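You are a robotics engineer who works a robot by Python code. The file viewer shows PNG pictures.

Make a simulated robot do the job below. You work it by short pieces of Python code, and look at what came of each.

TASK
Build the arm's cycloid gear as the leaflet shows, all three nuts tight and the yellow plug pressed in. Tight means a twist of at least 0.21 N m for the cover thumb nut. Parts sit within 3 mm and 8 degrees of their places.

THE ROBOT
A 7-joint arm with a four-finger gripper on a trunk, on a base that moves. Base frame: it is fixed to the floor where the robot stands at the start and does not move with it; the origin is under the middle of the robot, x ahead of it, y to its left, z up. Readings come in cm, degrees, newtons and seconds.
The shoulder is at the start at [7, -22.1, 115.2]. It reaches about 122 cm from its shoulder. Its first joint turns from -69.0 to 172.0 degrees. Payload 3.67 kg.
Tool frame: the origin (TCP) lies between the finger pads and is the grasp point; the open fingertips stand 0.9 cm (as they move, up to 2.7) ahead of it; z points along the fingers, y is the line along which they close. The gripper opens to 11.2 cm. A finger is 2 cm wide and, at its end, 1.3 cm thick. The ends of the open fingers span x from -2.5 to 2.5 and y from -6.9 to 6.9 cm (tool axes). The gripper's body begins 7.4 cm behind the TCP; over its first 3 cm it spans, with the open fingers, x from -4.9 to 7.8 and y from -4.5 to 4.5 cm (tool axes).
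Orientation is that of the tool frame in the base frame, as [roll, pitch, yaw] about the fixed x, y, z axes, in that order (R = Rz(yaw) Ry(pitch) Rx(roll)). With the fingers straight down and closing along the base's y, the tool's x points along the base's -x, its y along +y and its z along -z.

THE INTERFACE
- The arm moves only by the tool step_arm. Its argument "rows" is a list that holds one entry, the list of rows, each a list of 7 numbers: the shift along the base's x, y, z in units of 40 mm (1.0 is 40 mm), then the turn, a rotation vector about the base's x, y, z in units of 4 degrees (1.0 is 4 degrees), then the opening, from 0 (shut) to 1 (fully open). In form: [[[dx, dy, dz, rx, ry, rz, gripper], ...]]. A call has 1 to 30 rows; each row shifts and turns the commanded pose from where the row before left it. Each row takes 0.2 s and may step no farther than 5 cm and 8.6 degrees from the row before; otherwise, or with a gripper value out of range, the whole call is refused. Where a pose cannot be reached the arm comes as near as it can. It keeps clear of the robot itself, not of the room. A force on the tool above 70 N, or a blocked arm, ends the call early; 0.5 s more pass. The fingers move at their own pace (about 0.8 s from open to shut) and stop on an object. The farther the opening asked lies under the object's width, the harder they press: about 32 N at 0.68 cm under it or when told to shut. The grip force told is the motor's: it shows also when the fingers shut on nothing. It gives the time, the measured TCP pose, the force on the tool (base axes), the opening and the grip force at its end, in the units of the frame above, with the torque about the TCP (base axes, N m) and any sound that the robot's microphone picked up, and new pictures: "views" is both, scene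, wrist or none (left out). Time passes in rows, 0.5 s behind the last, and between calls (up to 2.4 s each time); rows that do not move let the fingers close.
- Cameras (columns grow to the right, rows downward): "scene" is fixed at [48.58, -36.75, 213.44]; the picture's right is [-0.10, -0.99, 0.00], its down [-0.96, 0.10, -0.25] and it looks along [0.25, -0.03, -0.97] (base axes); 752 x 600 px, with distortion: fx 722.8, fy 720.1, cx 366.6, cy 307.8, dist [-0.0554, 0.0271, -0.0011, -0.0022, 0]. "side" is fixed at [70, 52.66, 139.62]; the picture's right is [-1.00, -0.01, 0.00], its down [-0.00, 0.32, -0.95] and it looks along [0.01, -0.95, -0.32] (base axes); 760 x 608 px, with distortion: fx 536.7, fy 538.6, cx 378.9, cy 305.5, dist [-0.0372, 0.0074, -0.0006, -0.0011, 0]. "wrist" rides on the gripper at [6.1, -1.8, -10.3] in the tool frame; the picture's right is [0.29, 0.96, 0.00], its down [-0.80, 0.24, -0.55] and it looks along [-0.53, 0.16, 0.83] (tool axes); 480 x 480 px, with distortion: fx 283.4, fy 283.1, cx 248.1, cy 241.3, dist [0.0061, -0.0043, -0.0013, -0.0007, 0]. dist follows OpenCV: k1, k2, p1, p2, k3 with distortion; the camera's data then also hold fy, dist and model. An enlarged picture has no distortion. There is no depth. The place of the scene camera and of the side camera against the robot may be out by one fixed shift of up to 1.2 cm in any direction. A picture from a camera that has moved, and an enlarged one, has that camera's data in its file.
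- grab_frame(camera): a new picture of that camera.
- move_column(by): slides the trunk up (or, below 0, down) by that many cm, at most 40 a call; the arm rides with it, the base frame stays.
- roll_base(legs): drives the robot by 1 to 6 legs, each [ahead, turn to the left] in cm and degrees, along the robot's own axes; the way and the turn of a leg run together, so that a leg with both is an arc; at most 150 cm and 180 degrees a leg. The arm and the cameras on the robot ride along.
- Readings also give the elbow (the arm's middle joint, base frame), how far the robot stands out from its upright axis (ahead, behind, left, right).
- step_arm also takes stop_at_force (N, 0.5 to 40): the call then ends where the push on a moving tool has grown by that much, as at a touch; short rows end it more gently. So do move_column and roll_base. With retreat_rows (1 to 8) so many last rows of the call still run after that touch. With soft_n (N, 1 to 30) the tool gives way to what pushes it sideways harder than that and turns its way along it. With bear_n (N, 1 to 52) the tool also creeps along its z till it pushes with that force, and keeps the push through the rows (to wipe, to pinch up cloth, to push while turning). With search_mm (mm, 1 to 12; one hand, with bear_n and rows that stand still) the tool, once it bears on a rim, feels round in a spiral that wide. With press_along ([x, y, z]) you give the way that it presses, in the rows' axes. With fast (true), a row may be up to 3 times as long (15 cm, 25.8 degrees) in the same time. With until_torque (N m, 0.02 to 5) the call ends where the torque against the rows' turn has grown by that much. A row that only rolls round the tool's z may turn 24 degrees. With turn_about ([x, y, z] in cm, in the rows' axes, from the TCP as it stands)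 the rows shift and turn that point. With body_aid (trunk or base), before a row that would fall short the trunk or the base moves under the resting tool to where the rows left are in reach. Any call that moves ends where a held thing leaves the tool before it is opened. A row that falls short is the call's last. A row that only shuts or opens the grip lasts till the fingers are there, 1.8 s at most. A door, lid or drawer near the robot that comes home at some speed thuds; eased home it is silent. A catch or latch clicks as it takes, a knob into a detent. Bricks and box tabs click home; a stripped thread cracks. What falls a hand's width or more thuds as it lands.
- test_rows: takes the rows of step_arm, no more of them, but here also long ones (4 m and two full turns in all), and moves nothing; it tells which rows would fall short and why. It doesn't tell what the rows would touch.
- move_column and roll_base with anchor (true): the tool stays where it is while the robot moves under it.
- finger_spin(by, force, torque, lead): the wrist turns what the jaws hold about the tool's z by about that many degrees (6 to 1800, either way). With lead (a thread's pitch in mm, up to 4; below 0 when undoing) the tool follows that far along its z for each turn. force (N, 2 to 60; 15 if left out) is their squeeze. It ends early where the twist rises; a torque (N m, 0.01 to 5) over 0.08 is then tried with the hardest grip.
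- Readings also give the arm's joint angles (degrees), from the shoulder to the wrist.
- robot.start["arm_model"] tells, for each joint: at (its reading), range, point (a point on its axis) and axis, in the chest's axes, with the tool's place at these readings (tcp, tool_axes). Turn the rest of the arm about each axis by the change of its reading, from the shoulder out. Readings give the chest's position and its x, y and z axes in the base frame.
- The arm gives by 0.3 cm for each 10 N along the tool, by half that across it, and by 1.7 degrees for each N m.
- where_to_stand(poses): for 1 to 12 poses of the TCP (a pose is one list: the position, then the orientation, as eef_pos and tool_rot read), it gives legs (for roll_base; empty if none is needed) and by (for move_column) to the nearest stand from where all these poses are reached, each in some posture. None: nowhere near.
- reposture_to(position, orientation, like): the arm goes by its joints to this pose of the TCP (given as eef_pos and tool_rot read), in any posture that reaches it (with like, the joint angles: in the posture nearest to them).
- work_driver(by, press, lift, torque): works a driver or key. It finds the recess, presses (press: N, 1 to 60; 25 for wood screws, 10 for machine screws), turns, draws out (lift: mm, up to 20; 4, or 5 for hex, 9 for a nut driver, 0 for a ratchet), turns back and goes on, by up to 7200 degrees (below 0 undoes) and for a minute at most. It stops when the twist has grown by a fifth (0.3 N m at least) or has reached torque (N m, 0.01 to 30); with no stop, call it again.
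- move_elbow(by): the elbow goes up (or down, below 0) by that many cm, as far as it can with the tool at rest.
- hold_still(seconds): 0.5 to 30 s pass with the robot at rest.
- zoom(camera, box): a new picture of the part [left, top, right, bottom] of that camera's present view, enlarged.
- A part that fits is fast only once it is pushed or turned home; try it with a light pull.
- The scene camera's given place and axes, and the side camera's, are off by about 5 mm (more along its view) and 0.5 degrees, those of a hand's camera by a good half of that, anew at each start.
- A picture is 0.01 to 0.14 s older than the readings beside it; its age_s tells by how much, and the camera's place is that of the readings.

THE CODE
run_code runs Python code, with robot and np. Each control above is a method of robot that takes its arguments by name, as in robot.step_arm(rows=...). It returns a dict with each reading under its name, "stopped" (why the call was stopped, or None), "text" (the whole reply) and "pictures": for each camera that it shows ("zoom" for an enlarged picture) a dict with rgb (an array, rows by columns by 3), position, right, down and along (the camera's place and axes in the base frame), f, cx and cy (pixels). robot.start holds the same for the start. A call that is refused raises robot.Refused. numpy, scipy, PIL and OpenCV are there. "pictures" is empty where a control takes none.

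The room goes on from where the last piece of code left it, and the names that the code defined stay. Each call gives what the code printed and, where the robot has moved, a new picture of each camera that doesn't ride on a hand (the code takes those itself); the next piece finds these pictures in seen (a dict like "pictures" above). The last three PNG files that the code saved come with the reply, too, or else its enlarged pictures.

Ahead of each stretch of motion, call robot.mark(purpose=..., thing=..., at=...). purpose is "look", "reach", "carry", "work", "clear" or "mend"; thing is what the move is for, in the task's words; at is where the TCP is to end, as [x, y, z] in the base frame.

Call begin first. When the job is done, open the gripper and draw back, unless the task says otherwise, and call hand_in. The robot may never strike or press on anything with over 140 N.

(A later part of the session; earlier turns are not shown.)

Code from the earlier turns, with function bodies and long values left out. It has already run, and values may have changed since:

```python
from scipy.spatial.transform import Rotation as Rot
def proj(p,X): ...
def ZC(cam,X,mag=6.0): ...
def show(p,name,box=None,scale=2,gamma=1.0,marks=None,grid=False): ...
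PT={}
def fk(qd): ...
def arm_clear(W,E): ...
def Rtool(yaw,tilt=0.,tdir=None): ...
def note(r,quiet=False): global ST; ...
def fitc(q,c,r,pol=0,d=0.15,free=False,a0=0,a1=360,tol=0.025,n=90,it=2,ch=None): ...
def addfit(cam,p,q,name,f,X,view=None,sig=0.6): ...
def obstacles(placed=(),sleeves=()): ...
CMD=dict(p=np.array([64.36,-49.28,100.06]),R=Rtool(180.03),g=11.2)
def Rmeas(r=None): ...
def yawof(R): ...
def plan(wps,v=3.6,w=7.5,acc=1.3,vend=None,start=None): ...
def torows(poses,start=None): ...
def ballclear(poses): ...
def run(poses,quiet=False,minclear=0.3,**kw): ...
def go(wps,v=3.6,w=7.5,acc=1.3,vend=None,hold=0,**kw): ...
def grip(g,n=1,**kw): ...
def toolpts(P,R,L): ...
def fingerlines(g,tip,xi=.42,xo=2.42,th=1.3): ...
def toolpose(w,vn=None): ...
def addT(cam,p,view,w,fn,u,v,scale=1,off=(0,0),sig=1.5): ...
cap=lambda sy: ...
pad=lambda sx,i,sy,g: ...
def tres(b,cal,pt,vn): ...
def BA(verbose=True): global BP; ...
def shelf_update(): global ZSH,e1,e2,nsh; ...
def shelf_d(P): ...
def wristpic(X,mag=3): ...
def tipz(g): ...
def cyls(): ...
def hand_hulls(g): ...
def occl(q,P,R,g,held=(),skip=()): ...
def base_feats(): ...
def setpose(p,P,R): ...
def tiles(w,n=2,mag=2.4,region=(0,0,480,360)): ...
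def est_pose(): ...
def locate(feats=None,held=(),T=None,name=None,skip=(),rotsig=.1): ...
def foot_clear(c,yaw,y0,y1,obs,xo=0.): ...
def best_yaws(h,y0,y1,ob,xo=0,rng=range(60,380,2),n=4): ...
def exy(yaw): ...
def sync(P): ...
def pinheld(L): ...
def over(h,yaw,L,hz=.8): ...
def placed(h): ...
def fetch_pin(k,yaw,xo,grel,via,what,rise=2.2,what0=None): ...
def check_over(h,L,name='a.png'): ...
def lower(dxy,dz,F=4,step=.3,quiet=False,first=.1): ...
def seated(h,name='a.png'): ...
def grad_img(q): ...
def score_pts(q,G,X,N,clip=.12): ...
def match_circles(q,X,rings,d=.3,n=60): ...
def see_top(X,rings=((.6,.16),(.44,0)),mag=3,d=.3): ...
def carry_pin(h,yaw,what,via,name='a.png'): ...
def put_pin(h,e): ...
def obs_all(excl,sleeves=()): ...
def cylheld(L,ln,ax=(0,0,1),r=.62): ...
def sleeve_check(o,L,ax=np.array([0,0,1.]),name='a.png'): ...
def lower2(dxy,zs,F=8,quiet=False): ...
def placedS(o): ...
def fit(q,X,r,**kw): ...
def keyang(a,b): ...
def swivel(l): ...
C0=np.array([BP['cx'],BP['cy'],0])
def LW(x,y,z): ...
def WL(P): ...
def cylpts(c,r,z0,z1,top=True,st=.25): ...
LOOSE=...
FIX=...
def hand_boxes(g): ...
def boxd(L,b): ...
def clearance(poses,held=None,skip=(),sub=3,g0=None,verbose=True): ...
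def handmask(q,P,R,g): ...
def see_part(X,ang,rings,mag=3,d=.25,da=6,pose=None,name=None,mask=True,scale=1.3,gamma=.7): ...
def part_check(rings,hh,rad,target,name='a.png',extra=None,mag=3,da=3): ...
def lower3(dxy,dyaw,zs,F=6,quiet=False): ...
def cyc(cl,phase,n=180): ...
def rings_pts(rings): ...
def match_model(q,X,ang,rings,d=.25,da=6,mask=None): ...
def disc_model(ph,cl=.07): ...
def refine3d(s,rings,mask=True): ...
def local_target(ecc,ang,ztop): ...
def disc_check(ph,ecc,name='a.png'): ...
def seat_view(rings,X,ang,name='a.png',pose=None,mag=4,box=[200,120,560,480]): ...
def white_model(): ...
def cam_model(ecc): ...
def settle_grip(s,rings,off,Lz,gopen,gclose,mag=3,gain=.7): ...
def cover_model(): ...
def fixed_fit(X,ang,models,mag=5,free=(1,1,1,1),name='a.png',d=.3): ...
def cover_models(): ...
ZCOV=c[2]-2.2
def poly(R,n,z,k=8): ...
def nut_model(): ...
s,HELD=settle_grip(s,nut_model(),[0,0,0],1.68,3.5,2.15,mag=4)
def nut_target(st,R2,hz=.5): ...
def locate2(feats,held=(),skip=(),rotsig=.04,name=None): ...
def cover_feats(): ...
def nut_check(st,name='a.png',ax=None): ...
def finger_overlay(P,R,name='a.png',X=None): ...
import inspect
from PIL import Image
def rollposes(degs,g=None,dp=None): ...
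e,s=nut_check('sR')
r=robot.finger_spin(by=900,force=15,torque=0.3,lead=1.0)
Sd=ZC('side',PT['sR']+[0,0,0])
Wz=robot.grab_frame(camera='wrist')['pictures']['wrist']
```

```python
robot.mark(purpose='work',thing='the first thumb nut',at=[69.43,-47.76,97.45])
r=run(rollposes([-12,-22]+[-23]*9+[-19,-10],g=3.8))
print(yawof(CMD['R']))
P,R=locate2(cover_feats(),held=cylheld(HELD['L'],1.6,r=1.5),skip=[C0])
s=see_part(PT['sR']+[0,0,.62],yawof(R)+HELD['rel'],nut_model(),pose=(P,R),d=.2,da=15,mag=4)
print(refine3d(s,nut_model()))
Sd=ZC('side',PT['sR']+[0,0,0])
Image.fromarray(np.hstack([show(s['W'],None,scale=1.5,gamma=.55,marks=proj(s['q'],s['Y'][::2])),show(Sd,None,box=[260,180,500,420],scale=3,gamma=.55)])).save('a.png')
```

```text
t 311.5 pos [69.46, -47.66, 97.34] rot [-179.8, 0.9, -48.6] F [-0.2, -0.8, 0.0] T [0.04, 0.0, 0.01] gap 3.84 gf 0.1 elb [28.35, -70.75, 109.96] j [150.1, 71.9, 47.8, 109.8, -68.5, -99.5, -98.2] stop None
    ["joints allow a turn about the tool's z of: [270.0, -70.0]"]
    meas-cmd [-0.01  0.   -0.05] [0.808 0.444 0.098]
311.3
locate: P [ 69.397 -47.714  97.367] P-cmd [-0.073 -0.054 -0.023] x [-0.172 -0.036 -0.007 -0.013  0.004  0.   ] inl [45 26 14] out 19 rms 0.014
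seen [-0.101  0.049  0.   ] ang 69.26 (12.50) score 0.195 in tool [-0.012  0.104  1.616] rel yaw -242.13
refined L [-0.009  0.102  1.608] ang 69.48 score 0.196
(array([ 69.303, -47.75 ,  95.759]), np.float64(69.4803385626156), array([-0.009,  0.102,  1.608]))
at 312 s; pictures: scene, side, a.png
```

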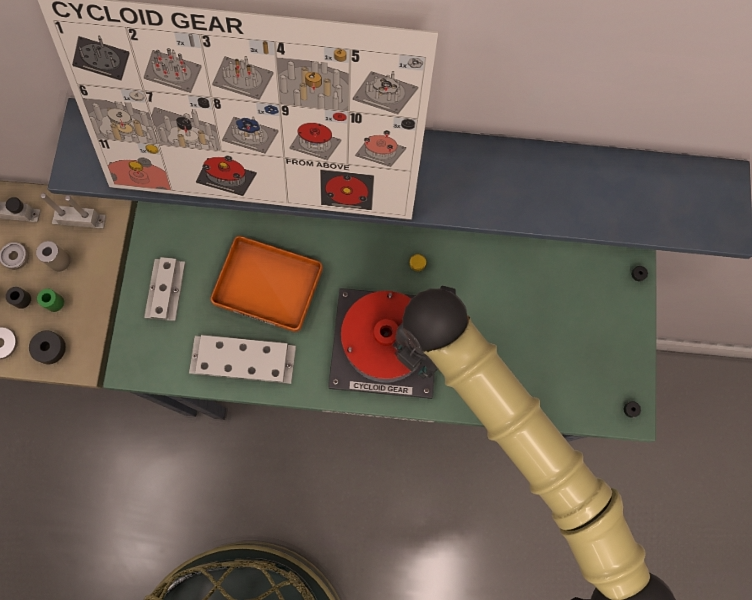

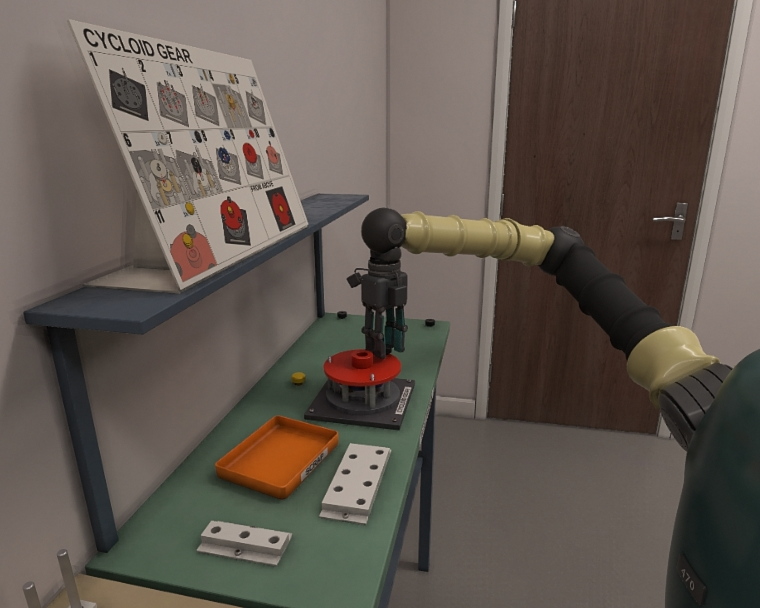

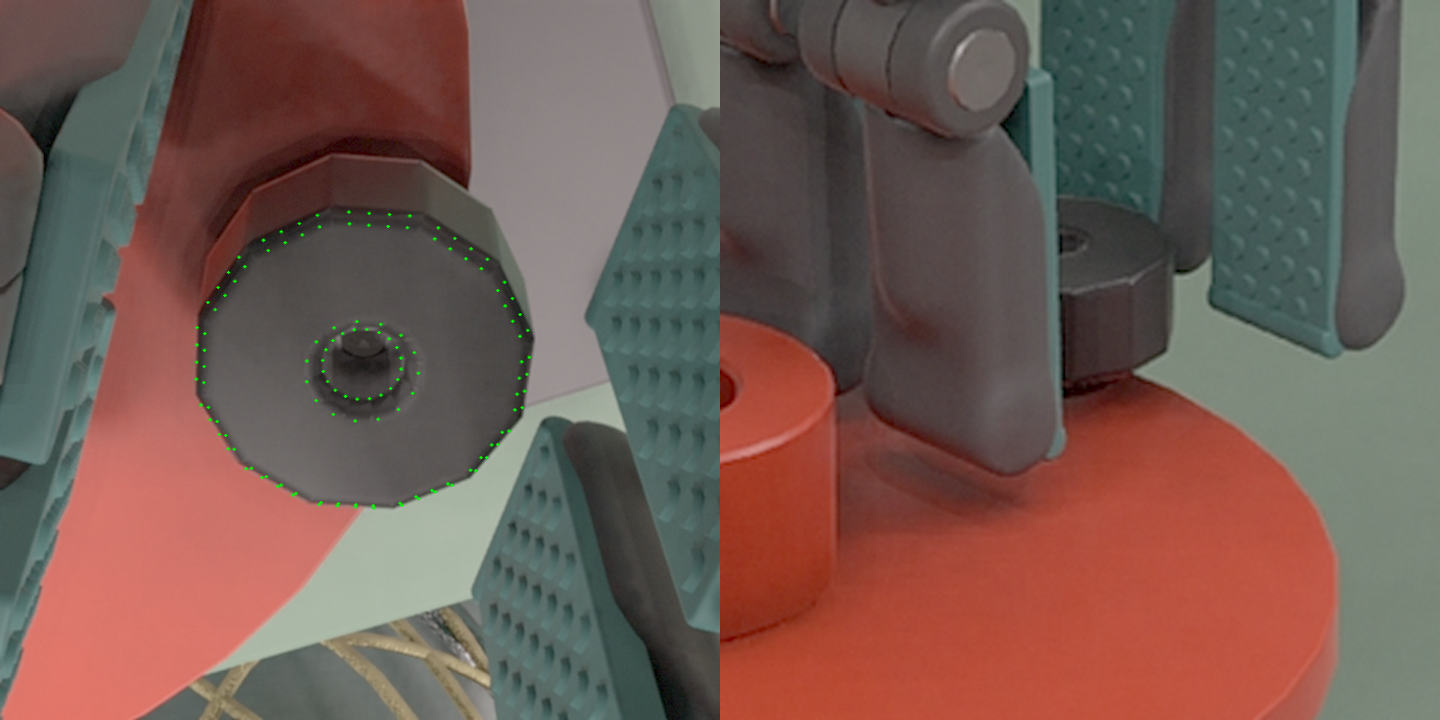

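```python
CMD['R']=Rot.from_rotvec(np.radians([.75,.4,0])).as_matrix()@CMD['R']
p1=CMD['p']+[-.07,-.03,0.03]
run([(p1,Rtool(318),3.3),(p1,Rtool(324),3.3),(p1,Rtool(324),2.15),(p1,Rtool(324),2.15)])
r=run(rollposes([8]+[14]*17),until_torque=0.1)
print(r['text']);print(yawof(CMD['R']))
Sd=ZC('side',PT['sR']+[0,0,0]);Wz=robot.grab_frame(camera='wrist')['pictures']['wrist']
Image.fromarray(np.hstack([show(Wz,None,scale=1.5,gamma=.6),show(Sd,None,box=[260,180,500,420],scale=3,gamma=.55)])).save('a.png')
```

```text
t 313.0 pos [69.53, -47.69, 97.26] rot [-179.9, 0.0, -35.7] F [-1.3, -1.4, 1.1] T [-0.06, -0.01, -0.02] gap 2.55 gf 15.5 elb [28.34, -70.65, 109.93] j [148.9, 72.4, 49.6, 110.2, -69.6, -100.1, -110.6] stop None
    ['mean force: [-0.06, -0.33, 0.52]', "joints allow a turn about the tool's z of: [290.0, -60.0]"]
    meas-cmd [ 0.13  0.   -0.16] [ 0.081 -0.059  0.3  ]
t 317.0 pos [69.44, -47.69, 97.35] rot [-179.8, -0.4, 77.9] F [-1.1, -0.3, -0.4] T [-0.01, -0.03, 0.05] gap 2.54 gf 14.6 elb [27.2, -69.72, 113.32] j [158.4, 68.9, 36.9, 110.1, -66.5, -95.6, 133.6] stop None
    ["joints allow a turn about the tool's z of: [40.0, -310.0]"]
    meas-cmd [ 0.04  0.   -0.07] [ 0.433  0.112 -0.099]
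clock: 317.0
eef_pos: [69.44, -47.69, 97.35]
tool_rot: [-179.8, -0.4, 77.9]
force: [-1.1, -0.3, -0.4]
ft_torque: [-0.01, -0.03, 0.05]
finger_gap: 2.54
grip_force: 14.6
joint angles: [158.4, 68.9, 36.9, 110.1, -66.5, -95.6, 133.6]
elbow: [27.2, -69.72, 113.32]
joints allow a turn about the tool's z of: [40.0, -310.0]
trunk travel left (down, up): [-39.8, 44.2]
robot x, y, heading: [9.74, 0.03, -0.2]
stands out: [65.2, 28.0, 30.0, 79.3]
chest position: [9.93, 0.0, 95.06]
chest axes: [[1.0, -0.0012, -0.0002], [0.0012, 1.0, 0.001], [0.0002, -0.001, 1.0]]
77.99999999999999
at 317 s; pictures: scene, side, a.png
```

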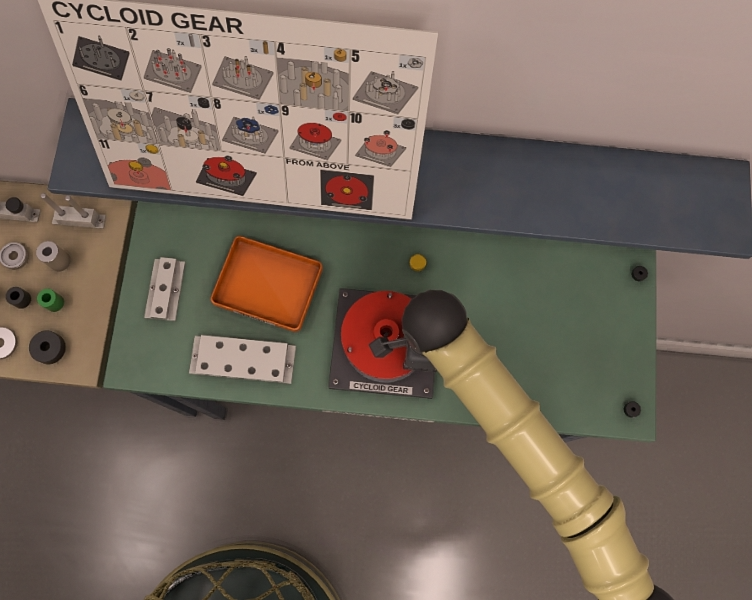

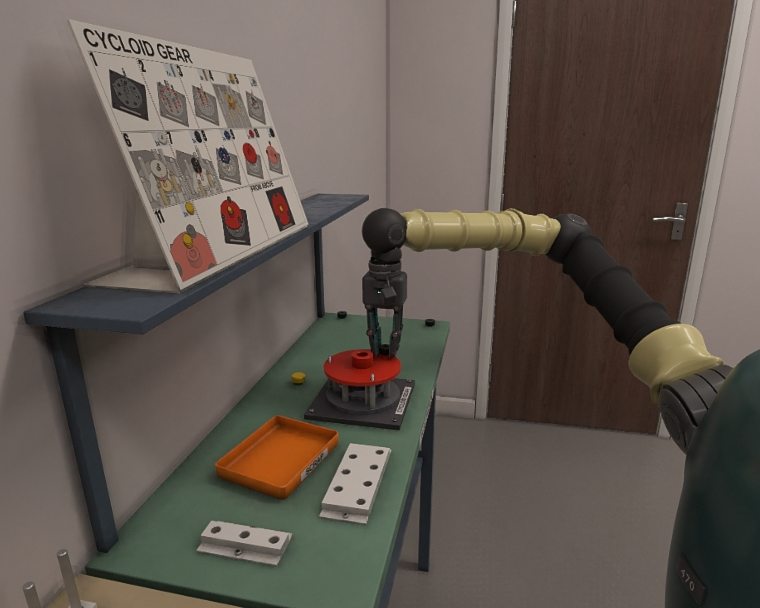

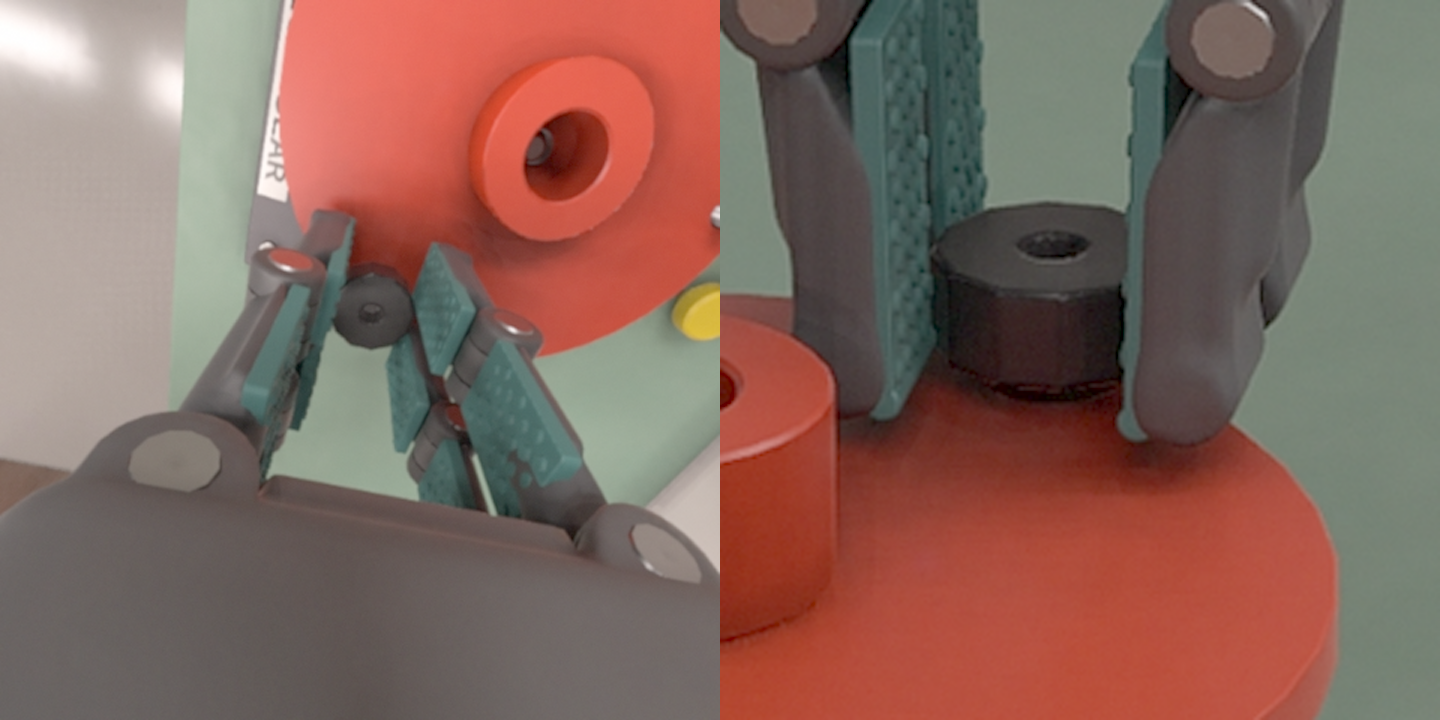

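```python
r=run(rollposes([4]*7+[0,0]),until_torque=0.25)
print(yawof(CMD['R']))
Sd=ZC('side',PT['sR']+[0,0,0]);Wz=robot.grab_frame(camera='wrist')['pictures']['wrist']
Image.fromarray(np.hstack([show(Wz,None,scale=1.5,gamma=.6),show(Sd,None,box=[260,180,500,420],scale=3,gamma=.55)])).save('a.png')
```

```text
t 319.0 pos [69.43, -47.69, 97.34] rot [-179.9, -0.3, 50.2] F [-1.5, 0.3, 0.9] T [-0.04, -0.03, -0.04] gap 2.54 gf 14.8 elb [26.73, -69.41, 114.38] j [161.0, 67.7, 33.5, 110.1, -65.6, -94.0, 160.7] stop None
    ['mean force: [-1.52, -0.17, 0.39]', "joints allow a turn about the tool's z of: [10.0, -330.0]"]
    meas-cmd [ 0.03  0.   -0.08] [ 0.294 -0.116  0.2  ]
49.999999999999986
at 319 s; pictures: scene, side, a.png
```

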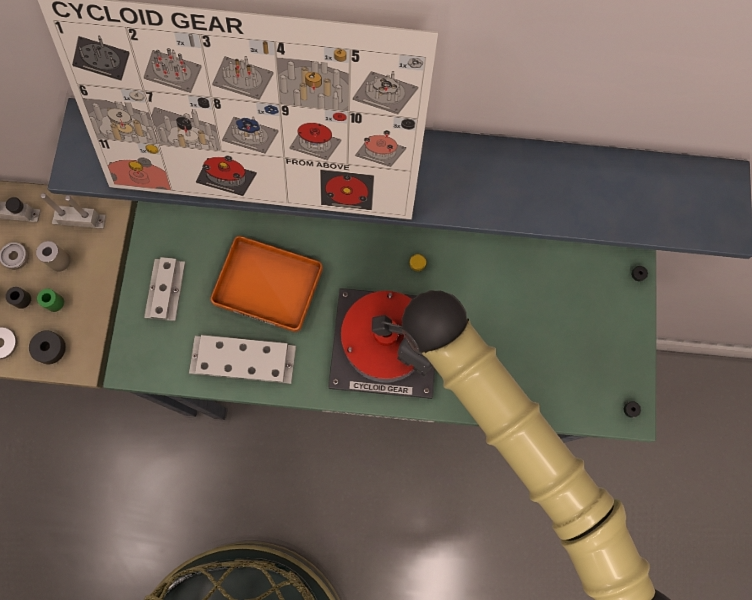

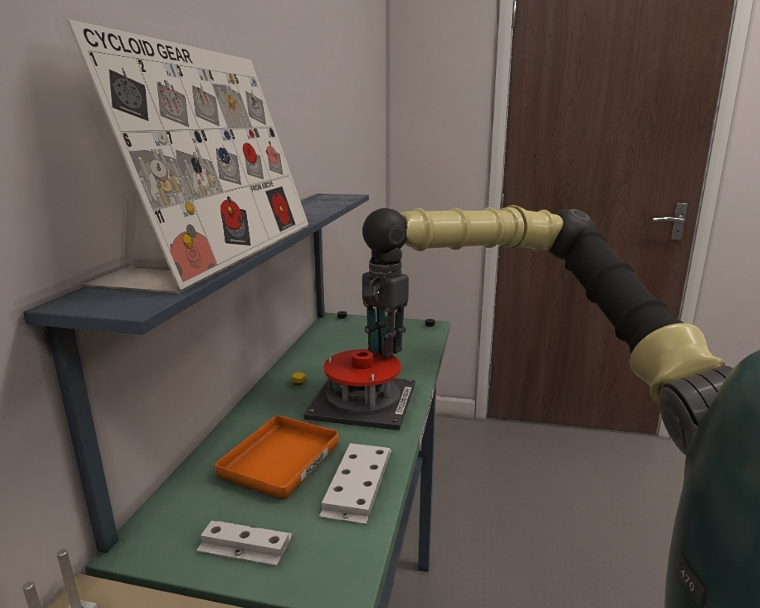

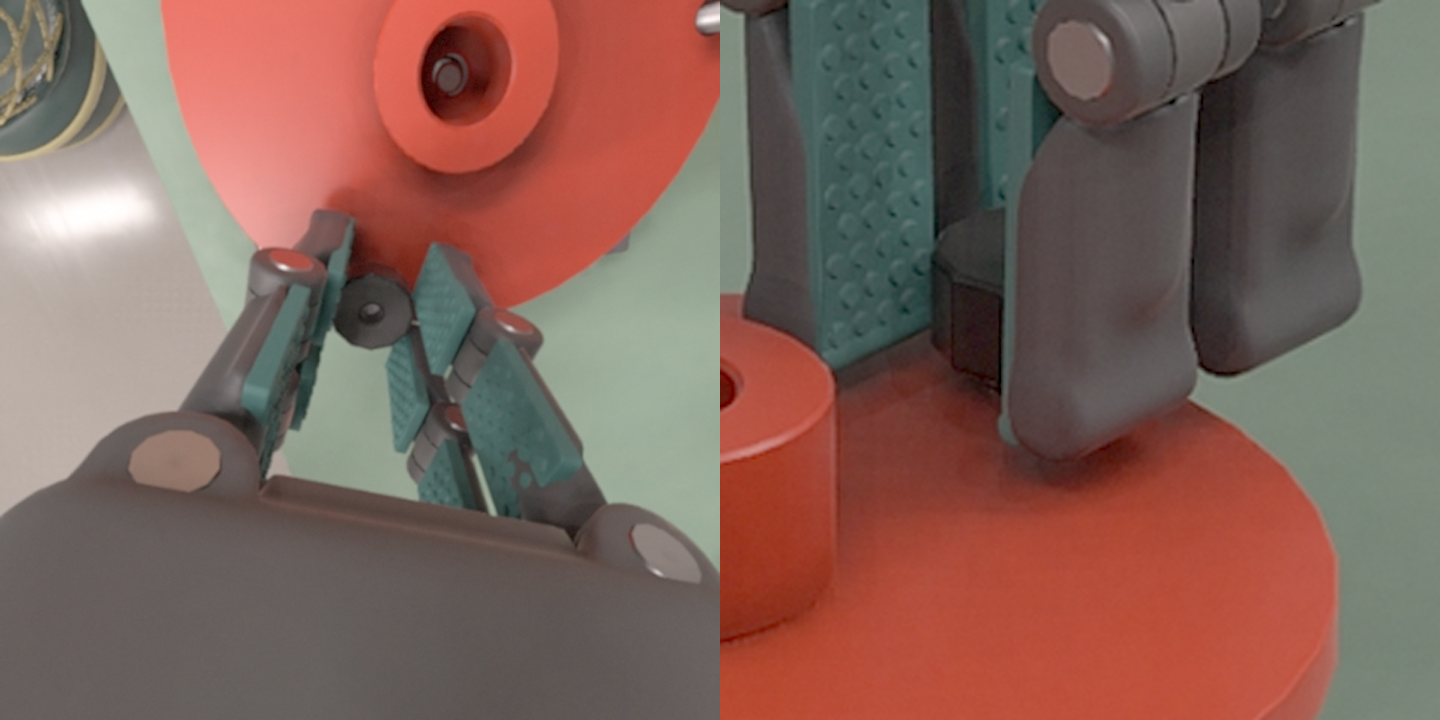

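```python
def backstroke(deg=270,gopen=3.7,gclose=2.15,quiet=True):
    n=int(np.ceil((deg-20)/23.5));mid=[-(deg-20)/n]*n
    ps=[(CMD['p'].copy(),CMD['R'],gopen)]+rollposes([-10]+mid+[-10],g=gopen)
    ps+=[(ps[-1][0],ps[-1][1],gclose)]*2
    return run(ps,quiet=quiet)
backstroke(270,quiet=False)
r=run(rollposes([8]+[12]*21),until_torque=0.1)
print(yawof(CMD['R']))
Sd=ZC('side',PT['sR']+[0,0,0]);Wz=robot.grab_frame(camera='wrist')['pictures']['wrist']
Image.fromarray(np.hstack([show(Wz,None,scale=1.5,gamma=.6),show(Sd,None,box=[260,180,500,420],scale=3,gamma=.55)])).save('a.png')
```

```text
t 323.3 pos [69.47, -47.74, 97.39] rot [-179.8, 0.1, -39.7] F [-0.4, -1.3, 1.9] T [0.02, -0.03, -0.03] gap 2.54 gf 15.3 elb [28.78, -71.18, 108.6] j [145.8, 73.0, 53.7, 110.1, -70.2, -101.5, -106.2] stop None
    ['mean force: [0.43, -0.38, 0.63]', "joints allow a turn about the tool's z of: [280.0, -60.0]"]
    meas-cmd [ 0.07 -0.05 -0.03] [ 0.218 -0.051  0.3  ]
t 326.4 pos [69.47, -47.74, 97.35] rot [-180.0, 0.0, 178.9] F [2.0, -1.6, 0.7] T [-0.04, -0.05, -0.05] gap 2.54 gf 15.0 elb [28.12, -70.58, 111.23] j [152.8, 71.2, 44.7, 110.3, -68.7, -98.6, 34.2] stop stopped in row 14: the torque grew by the amount asked; the commanded pose is now the measured one
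    ["joints allow a turn about the tool's z of: [140.0, -200.0]", 'stopped in row 14: the torque grew by the amount asked; the commanded pose is now the measured one']
178.9
at 326 s; pictures: scene, side, a.png
```

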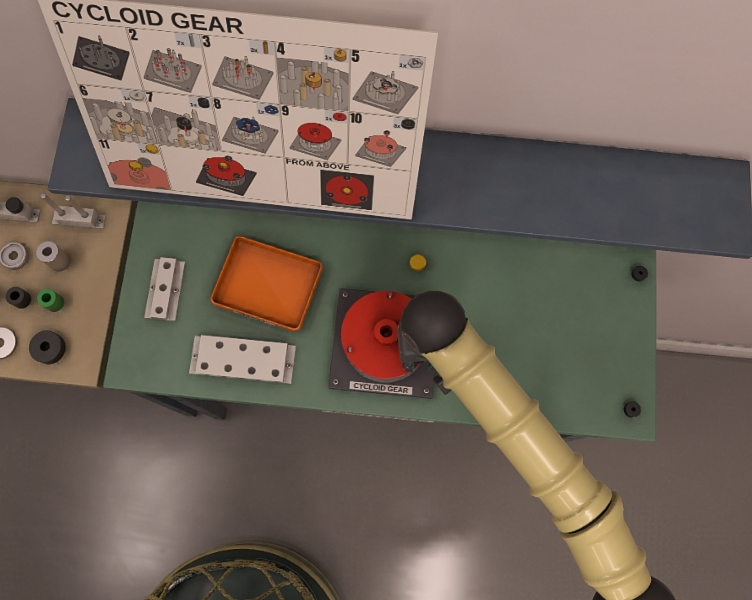

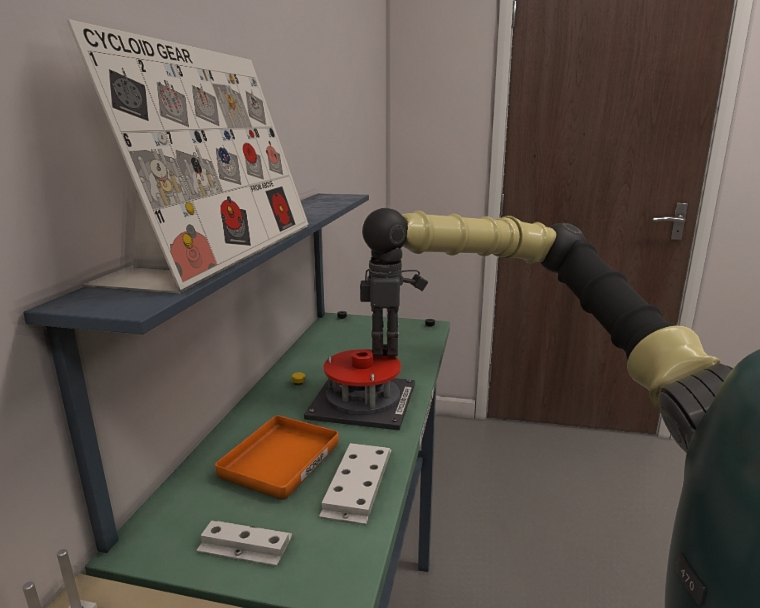

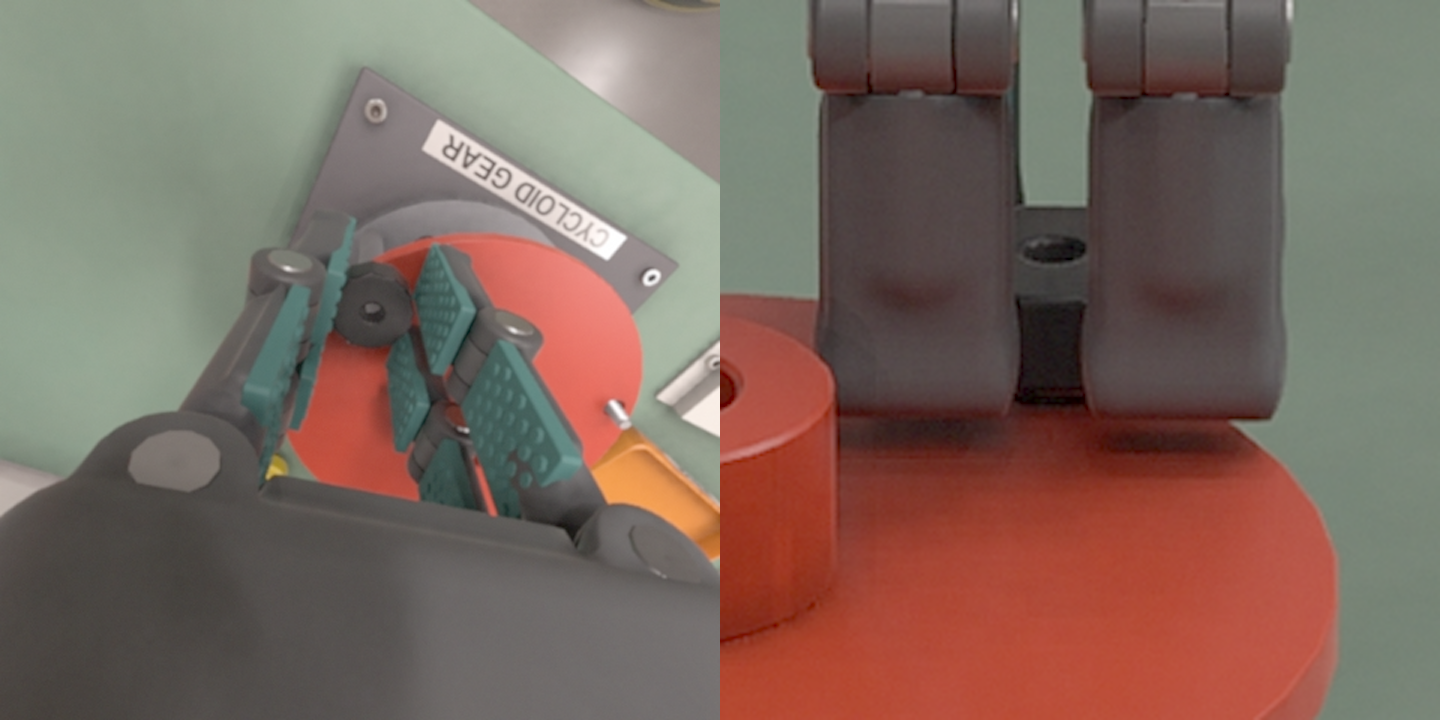

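```python
r=run(rollposes([0]+[2.5]*26,g=1.7),until_torque=0.31)
print(r['text']);print(yawof(CMD['R']))
Sd=ZC('side',PT['sR']+[0,0,0]);Wz=robot.grab_frame(camera='wrist')['pictures']['wrist']
Image.fromarray(np.hstack([show(Wz,None,scale=1.5,gamma=.6),show(Sd,None,box=[260,180,500,420],scale=3,gamma=.55)])).save('a.png')
```

```text
t 330.2 pos [69.48, -47.74, 97.34] rot [180.0, 0.0, 163.3] F [-1.6, -0.3, 0.4] T [0.06, -0.06, -0.18] gap 2.54 gf 31.2 elb [27.96, -70.5, 111.15] j [153.2, 71.0, 44.0, 110.3, -68.6, -98.3, 49.6] stop stopped in row 8: the torque grew by the amount asked; the commanded pose is now the measured one
    ["joints allow a turn about the tool's z of: [120.0, -220.0]", 'stopped in row 8: the torque grew by the amount asked; the commanded pose is now the measured one']
clock: 330.2
eef_pos: [69.48, -47.74, 97.34]
tool_rot: [180.0, 0.0, 163.3]
force: [-1.6, -0.3, 0.4]
ft_torque: [0.06, -0.06, -0.18]
finger_gap: 2.54
grip_force: 31.2
joint angles: [153.2, 71.0, 44.0, 110.3, -68.6, -98.3, 49.6]
elbow: [27.96, -70.5, 111.15]
joints allow a turn about the tool's z of: [120.0, -220.0]
trunk travel left (down, up): [-40.0, 44.0]
robot x, y, heading: [9.74, 0.03, -0.2]
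stands out: [65.3, 28.0, 30.0, 79.8]
chest position: [9.98, -0.0, 95.15]
chest axes: [[1.0, -0.0013, -0.0002], [0.0013, 1.0, 0.0008], [0.0002, -0.0008, 1.0]]
stopped in row 8: the torque grew by the amount asked; the commanded pose is now the measured one
163.3
at 330 s; pictures: scene, side, a.png
```

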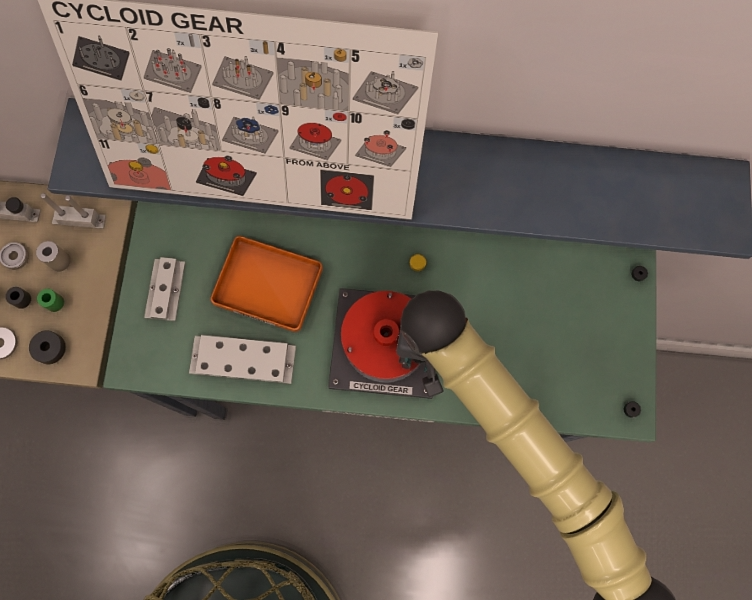

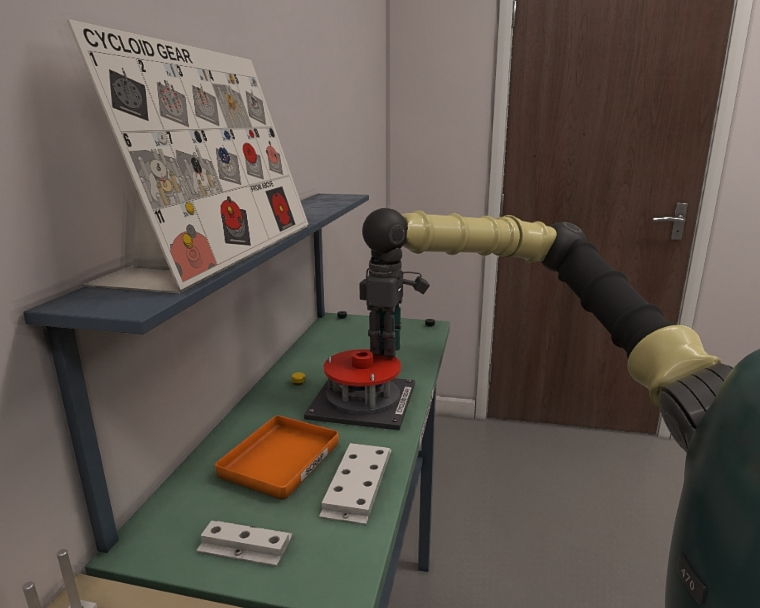

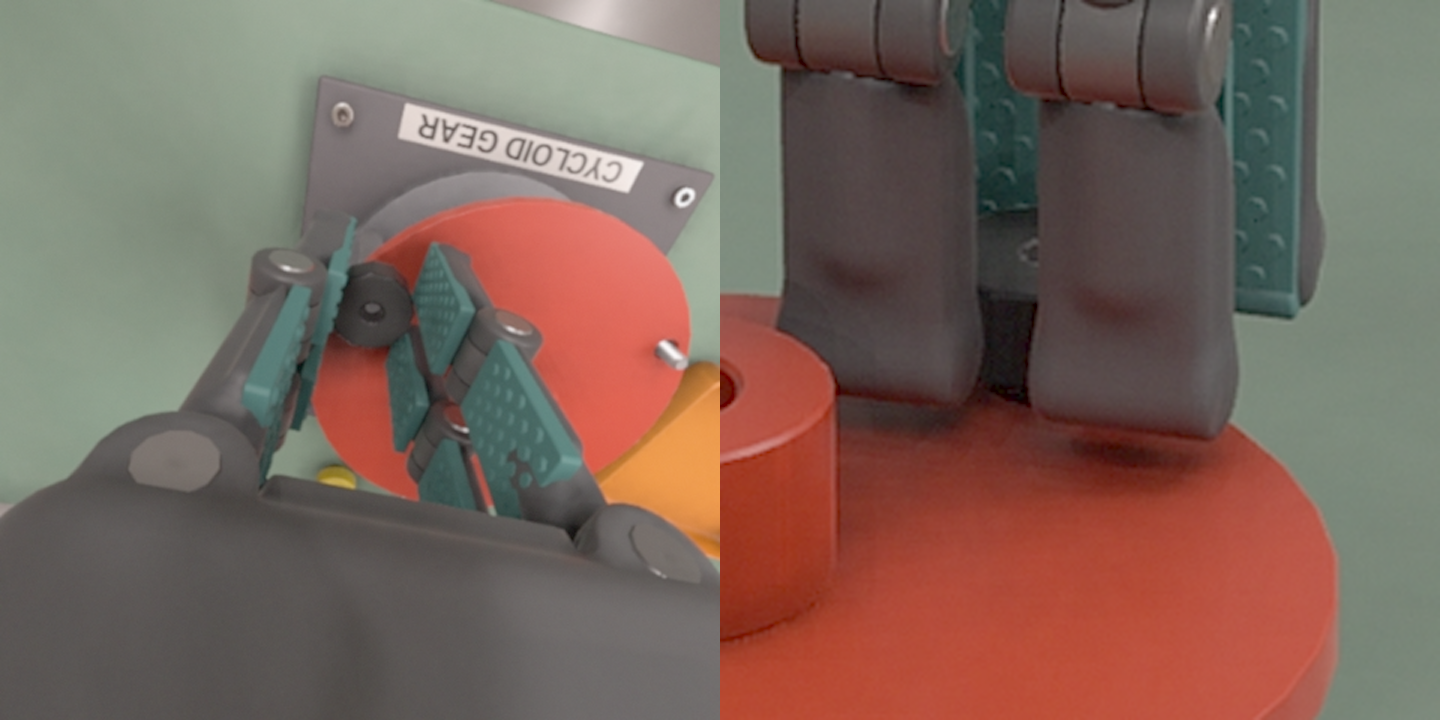

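```python
r=run(rollposes([1.5]*4+[0,0]))
print(yawof(CMD['R']))
for i in range(3):
    q=robot.grab_frame(camera='wrist');print({k:v for k,v in q.items() if k in('ft_torque','force','clock')})
print(q['text'])
Wz=q['pictures']['wrist'];Image.fromarray(show(Wz,None,scale=1,gamma=.6)).save('a.png')
```

```text
t 331.5 pos [69.48, -47.74, 97.34] rot [-179.9, 0.0, 158.5] F [-0.4, 1.5, 0.3] T [-0.07, 0.09, 0.34] gap 2.54 gf 30.0 elb [27.8, -70.52, 111.65] j [153.6, 70.9, 43.4, 110.2, -68.4, -98.1, 54.4] stop None
    ['mean force: [-1.31, 2.06, -0.45]', "joints allow a turn about the tool's z of: [120.0, -230.0]"]
    meas-cmd [0. 0. 0.] [-0.093  0.038  1.2  ]
157.3
{}
{}
{}
taken
at 332 s; pictures: scene, side, a.png
```

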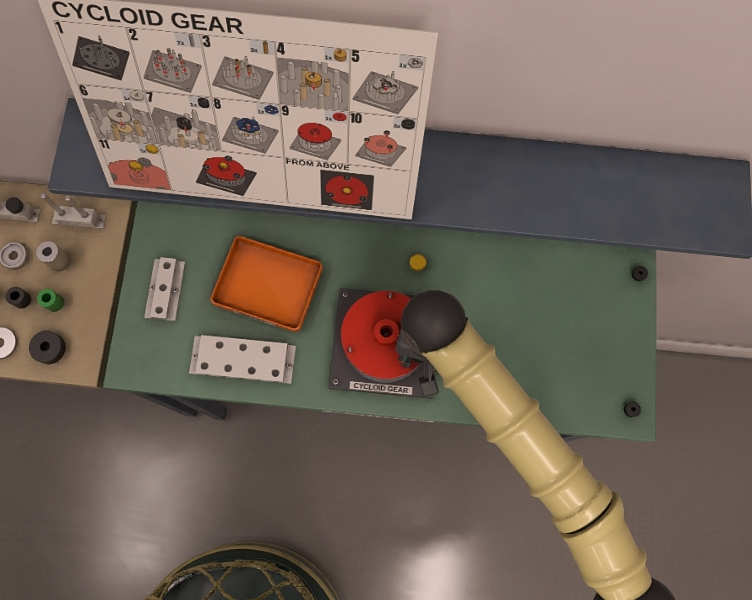

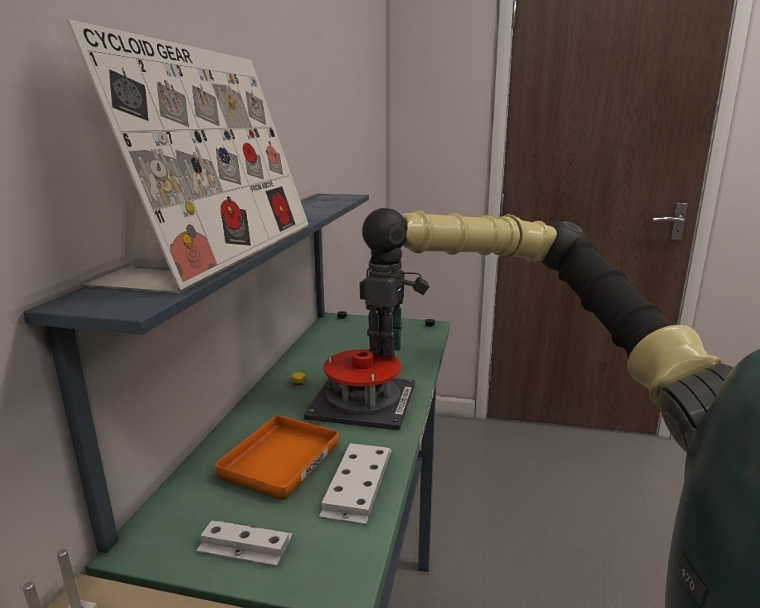

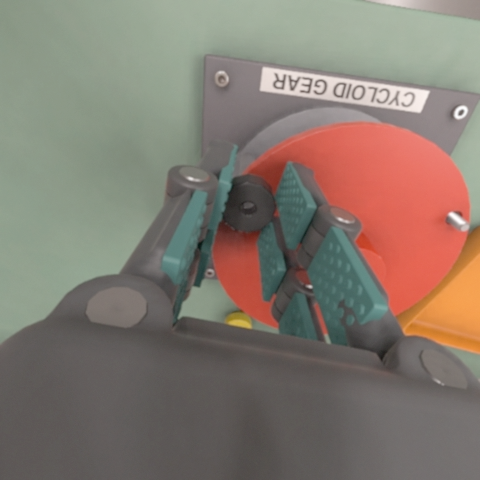

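```python
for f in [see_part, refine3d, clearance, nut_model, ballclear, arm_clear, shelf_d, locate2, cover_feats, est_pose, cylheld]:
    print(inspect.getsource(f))
print(LOOSE); print(FIX); print(PT)
Image.fromarray(show(seen['scene'],None,scale=1)).save('a.png')
```

```text
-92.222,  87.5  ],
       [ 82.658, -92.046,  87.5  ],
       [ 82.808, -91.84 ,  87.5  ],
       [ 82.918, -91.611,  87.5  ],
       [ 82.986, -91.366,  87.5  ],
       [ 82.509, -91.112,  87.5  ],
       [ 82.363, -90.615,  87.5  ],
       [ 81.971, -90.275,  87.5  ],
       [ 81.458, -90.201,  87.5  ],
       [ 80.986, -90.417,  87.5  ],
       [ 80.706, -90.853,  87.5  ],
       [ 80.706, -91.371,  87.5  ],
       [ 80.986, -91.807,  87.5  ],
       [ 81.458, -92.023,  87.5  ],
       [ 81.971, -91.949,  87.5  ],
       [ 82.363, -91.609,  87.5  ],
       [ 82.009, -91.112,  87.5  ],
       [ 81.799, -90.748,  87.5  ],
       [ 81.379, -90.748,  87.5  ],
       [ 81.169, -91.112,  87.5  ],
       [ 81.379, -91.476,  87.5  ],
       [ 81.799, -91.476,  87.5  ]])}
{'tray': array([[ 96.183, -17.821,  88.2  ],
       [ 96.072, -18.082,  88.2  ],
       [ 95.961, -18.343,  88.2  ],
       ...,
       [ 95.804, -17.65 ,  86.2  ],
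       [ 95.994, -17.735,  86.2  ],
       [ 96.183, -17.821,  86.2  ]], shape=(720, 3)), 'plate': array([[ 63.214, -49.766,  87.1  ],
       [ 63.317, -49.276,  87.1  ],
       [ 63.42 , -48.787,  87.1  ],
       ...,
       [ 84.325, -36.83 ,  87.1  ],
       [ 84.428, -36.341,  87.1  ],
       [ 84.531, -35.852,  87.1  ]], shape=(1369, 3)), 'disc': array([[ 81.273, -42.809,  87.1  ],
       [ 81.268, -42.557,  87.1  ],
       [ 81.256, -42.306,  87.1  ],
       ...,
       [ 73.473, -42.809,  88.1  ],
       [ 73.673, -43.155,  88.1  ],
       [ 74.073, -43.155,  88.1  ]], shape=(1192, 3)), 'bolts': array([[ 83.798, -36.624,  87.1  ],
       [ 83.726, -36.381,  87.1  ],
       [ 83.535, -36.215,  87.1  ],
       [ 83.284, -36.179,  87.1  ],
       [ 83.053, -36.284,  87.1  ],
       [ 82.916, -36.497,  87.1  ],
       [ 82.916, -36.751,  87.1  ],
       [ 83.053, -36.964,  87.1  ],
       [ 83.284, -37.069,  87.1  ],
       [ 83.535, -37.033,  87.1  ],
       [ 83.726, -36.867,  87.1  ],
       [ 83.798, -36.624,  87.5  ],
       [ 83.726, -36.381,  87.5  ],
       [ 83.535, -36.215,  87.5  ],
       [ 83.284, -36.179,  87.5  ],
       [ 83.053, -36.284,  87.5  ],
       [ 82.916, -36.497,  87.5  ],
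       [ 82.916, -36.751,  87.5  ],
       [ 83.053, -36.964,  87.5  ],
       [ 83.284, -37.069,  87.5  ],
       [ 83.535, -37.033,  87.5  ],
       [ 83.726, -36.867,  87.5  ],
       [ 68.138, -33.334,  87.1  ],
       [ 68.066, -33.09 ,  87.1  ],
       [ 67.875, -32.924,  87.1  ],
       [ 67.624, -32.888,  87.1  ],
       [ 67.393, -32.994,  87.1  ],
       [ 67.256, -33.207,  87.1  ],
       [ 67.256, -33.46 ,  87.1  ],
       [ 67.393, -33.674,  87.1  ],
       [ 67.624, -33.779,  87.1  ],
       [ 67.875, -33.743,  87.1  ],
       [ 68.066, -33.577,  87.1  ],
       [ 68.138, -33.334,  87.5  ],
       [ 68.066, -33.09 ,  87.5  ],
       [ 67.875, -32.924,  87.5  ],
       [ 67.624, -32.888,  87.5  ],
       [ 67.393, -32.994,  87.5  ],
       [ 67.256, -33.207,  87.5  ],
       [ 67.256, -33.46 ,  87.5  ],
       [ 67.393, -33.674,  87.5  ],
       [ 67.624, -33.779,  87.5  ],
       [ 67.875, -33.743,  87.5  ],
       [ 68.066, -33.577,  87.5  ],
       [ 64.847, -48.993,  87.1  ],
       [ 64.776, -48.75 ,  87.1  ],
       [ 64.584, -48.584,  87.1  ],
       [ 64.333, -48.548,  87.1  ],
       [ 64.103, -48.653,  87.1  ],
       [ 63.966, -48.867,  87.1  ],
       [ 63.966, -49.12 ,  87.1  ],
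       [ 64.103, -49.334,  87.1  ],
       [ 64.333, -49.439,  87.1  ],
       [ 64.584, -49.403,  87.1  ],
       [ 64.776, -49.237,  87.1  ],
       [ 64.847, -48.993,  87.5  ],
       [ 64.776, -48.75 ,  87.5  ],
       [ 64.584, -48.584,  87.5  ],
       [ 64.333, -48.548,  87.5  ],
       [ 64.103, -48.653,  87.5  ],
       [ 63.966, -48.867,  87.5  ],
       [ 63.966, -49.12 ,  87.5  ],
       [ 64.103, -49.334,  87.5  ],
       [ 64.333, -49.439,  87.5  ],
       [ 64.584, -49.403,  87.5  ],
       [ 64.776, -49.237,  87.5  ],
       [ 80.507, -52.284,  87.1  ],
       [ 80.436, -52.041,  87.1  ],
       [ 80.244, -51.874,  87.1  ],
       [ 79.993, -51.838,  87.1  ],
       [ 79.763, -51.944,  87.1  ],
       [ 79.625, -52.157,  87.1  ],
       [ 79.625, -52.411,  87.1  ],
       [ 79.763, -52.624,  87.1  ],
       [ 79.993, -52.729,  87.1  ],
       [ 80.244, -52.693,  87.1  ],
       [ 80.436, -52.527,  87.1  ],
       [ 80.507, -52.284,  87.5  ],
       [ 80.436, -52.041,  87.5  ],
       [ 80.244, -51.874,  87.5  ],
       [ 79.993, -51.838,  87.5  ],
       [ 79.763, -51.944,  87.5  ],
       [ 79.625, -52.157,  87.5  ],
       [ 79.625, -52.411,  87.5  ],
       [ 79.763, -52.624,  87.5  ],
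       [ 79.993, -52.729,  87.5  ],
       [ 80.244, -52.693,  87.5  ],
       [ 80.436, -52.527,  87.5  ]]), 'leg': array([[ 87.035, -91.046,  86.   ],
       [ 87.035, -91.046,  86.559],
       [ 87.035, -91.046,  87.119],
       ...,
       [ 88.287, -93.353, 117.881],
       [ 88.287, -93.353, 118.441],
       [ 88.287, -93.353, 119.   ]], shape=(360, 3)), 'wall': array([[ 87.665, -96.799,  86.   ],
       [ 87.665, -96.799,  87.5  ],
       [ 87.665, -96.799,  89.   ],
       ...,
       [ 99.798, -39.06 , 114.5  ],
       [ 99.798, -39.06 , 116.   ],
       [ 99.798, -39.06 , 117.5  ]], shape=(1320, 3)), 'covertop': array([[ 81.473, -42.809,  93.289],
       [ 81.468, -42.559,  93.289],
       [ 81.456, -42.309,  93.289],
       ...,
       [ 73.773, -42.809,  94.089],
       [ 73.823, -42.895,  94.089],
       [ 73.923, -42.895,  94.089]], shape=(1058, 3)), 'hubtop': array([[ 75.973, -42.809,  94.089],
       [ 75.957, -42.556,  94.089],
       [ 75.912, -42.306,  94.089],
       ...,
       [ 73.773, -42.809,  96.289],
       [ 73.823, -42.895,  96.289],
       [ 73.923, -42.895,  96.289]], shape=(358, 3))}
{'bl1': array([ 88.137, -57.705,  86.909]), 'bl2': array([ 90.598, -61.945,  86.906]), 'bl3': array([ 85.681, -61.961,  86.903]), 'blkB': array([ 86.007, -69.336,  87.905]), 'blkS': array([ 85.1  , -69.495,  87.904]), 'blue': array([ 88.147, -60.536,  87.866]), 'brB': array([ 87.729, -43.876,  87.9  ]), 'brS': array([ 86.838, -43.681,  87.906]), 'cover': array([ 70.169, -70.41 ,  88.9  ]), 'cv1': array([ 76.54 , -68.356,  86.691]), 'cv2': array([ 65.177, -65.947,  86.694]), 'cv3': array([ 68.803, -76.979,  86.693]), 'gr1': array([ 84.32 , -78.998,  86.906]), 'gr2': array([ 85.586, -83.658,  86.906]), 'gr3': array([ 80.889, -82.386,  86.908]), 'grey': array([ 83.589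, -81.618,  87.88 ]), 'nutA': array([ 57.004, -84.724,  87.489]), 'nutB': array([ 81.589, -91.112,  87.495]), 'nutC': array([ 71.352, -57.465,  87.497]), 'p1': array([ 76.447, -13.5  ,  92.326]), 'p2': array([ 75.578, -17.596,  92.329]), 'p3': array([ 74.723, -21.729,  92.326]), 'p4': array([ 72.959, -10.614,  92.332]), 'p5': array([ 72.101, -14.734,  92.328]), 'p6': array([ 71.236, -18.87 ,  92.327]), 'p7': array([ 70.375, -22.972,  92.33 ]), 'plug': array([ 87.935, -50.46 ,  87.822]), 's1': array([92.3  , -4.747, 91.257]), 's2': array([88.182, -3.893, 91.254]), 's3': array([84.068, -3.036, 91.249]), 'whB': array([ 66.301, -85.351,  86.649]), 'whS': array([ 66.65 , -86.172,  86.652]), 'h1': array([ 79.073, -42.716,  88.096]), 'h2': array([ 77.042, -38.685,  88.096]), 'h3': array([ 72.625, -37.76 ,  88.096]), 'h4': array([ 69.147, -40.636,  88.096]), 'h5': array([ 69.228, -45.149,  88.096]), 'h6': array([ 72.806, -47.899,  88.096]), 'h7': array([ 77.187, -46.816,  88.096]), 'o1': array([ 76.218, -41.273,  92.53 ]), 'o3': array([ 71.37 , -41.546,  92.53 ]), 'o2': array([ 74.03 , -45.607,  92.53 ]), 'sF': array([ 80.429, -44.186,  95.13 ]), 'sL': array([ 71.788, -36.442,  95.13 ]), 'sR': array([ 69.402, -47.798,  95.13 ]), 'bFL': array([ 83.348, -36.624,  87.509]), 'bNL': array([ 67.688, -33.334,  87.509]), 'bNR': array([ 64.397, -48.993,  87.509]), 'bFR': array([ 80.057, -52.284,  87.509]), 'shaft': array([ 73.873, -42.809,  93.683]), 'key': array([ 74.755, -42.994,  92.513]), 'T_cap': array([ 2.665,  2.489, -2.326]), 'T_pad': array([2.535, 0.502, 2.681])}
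at 332 s; pictures: a.png
```

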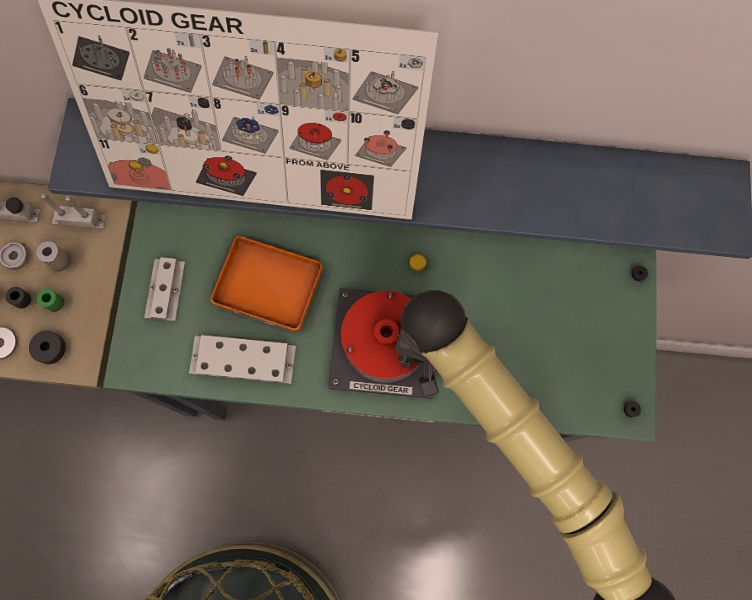

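```python
print(list(LOOSE),list(FIX))
Image.fromarray(show(seen['scene'],None,scale=.3)).save('a.png')
```

```text
['plug', 'nutA', 'nutB'] ['tray', 'plate', 'disc', 'bolts', 'leg', 'wall', 'covertop', 'hubtop']
at 332 s; pictures: a.png
```

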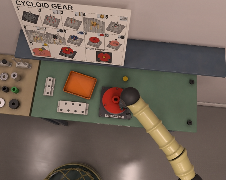

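```python
FIX['nutR']=cylpts(PT['sR'][:2],1.4,ZCOV,ZCOV+1.6,True)
p0=CMD['p'].copy();A=PT['nutA']
ps=[(p0,CMD['R'],3.7)]+plan([(p0+[0,0,1.9],None,3.9),(p0+[-1.2,-4.5,3.2],Rtool(170),4.2),(np.r_[A[:2]+[1.2,4],94.5],Rtool(243),4.2),(np.r_[A[:2],91.2],Rtool(250),4.2)],v=3.6,vend=.6)
clearance(ps)
print(robot.test_rows(rows=[torows(ps)])['text'])
Image.fromarray(show(seen['scene'],None,scale=.3)).save('a.png')
```

```text
n 18 ball 8.76 hand [(0, 0.42, 'nutR'), (1, 0.52, 'nutR')] held []
would fall short: row 10, 11, 12, 13, 14, 15, 16, 18 (row 10: joint 1, 6 at its end (1 is at the shoulder); short by 2.2 cm and 5.0 degrees; another posture of the arm reaches the last pose; with body_aid the robot looks for a place from which the rows are in reach)
at 332 s; pictures: scene, side, a.png
```

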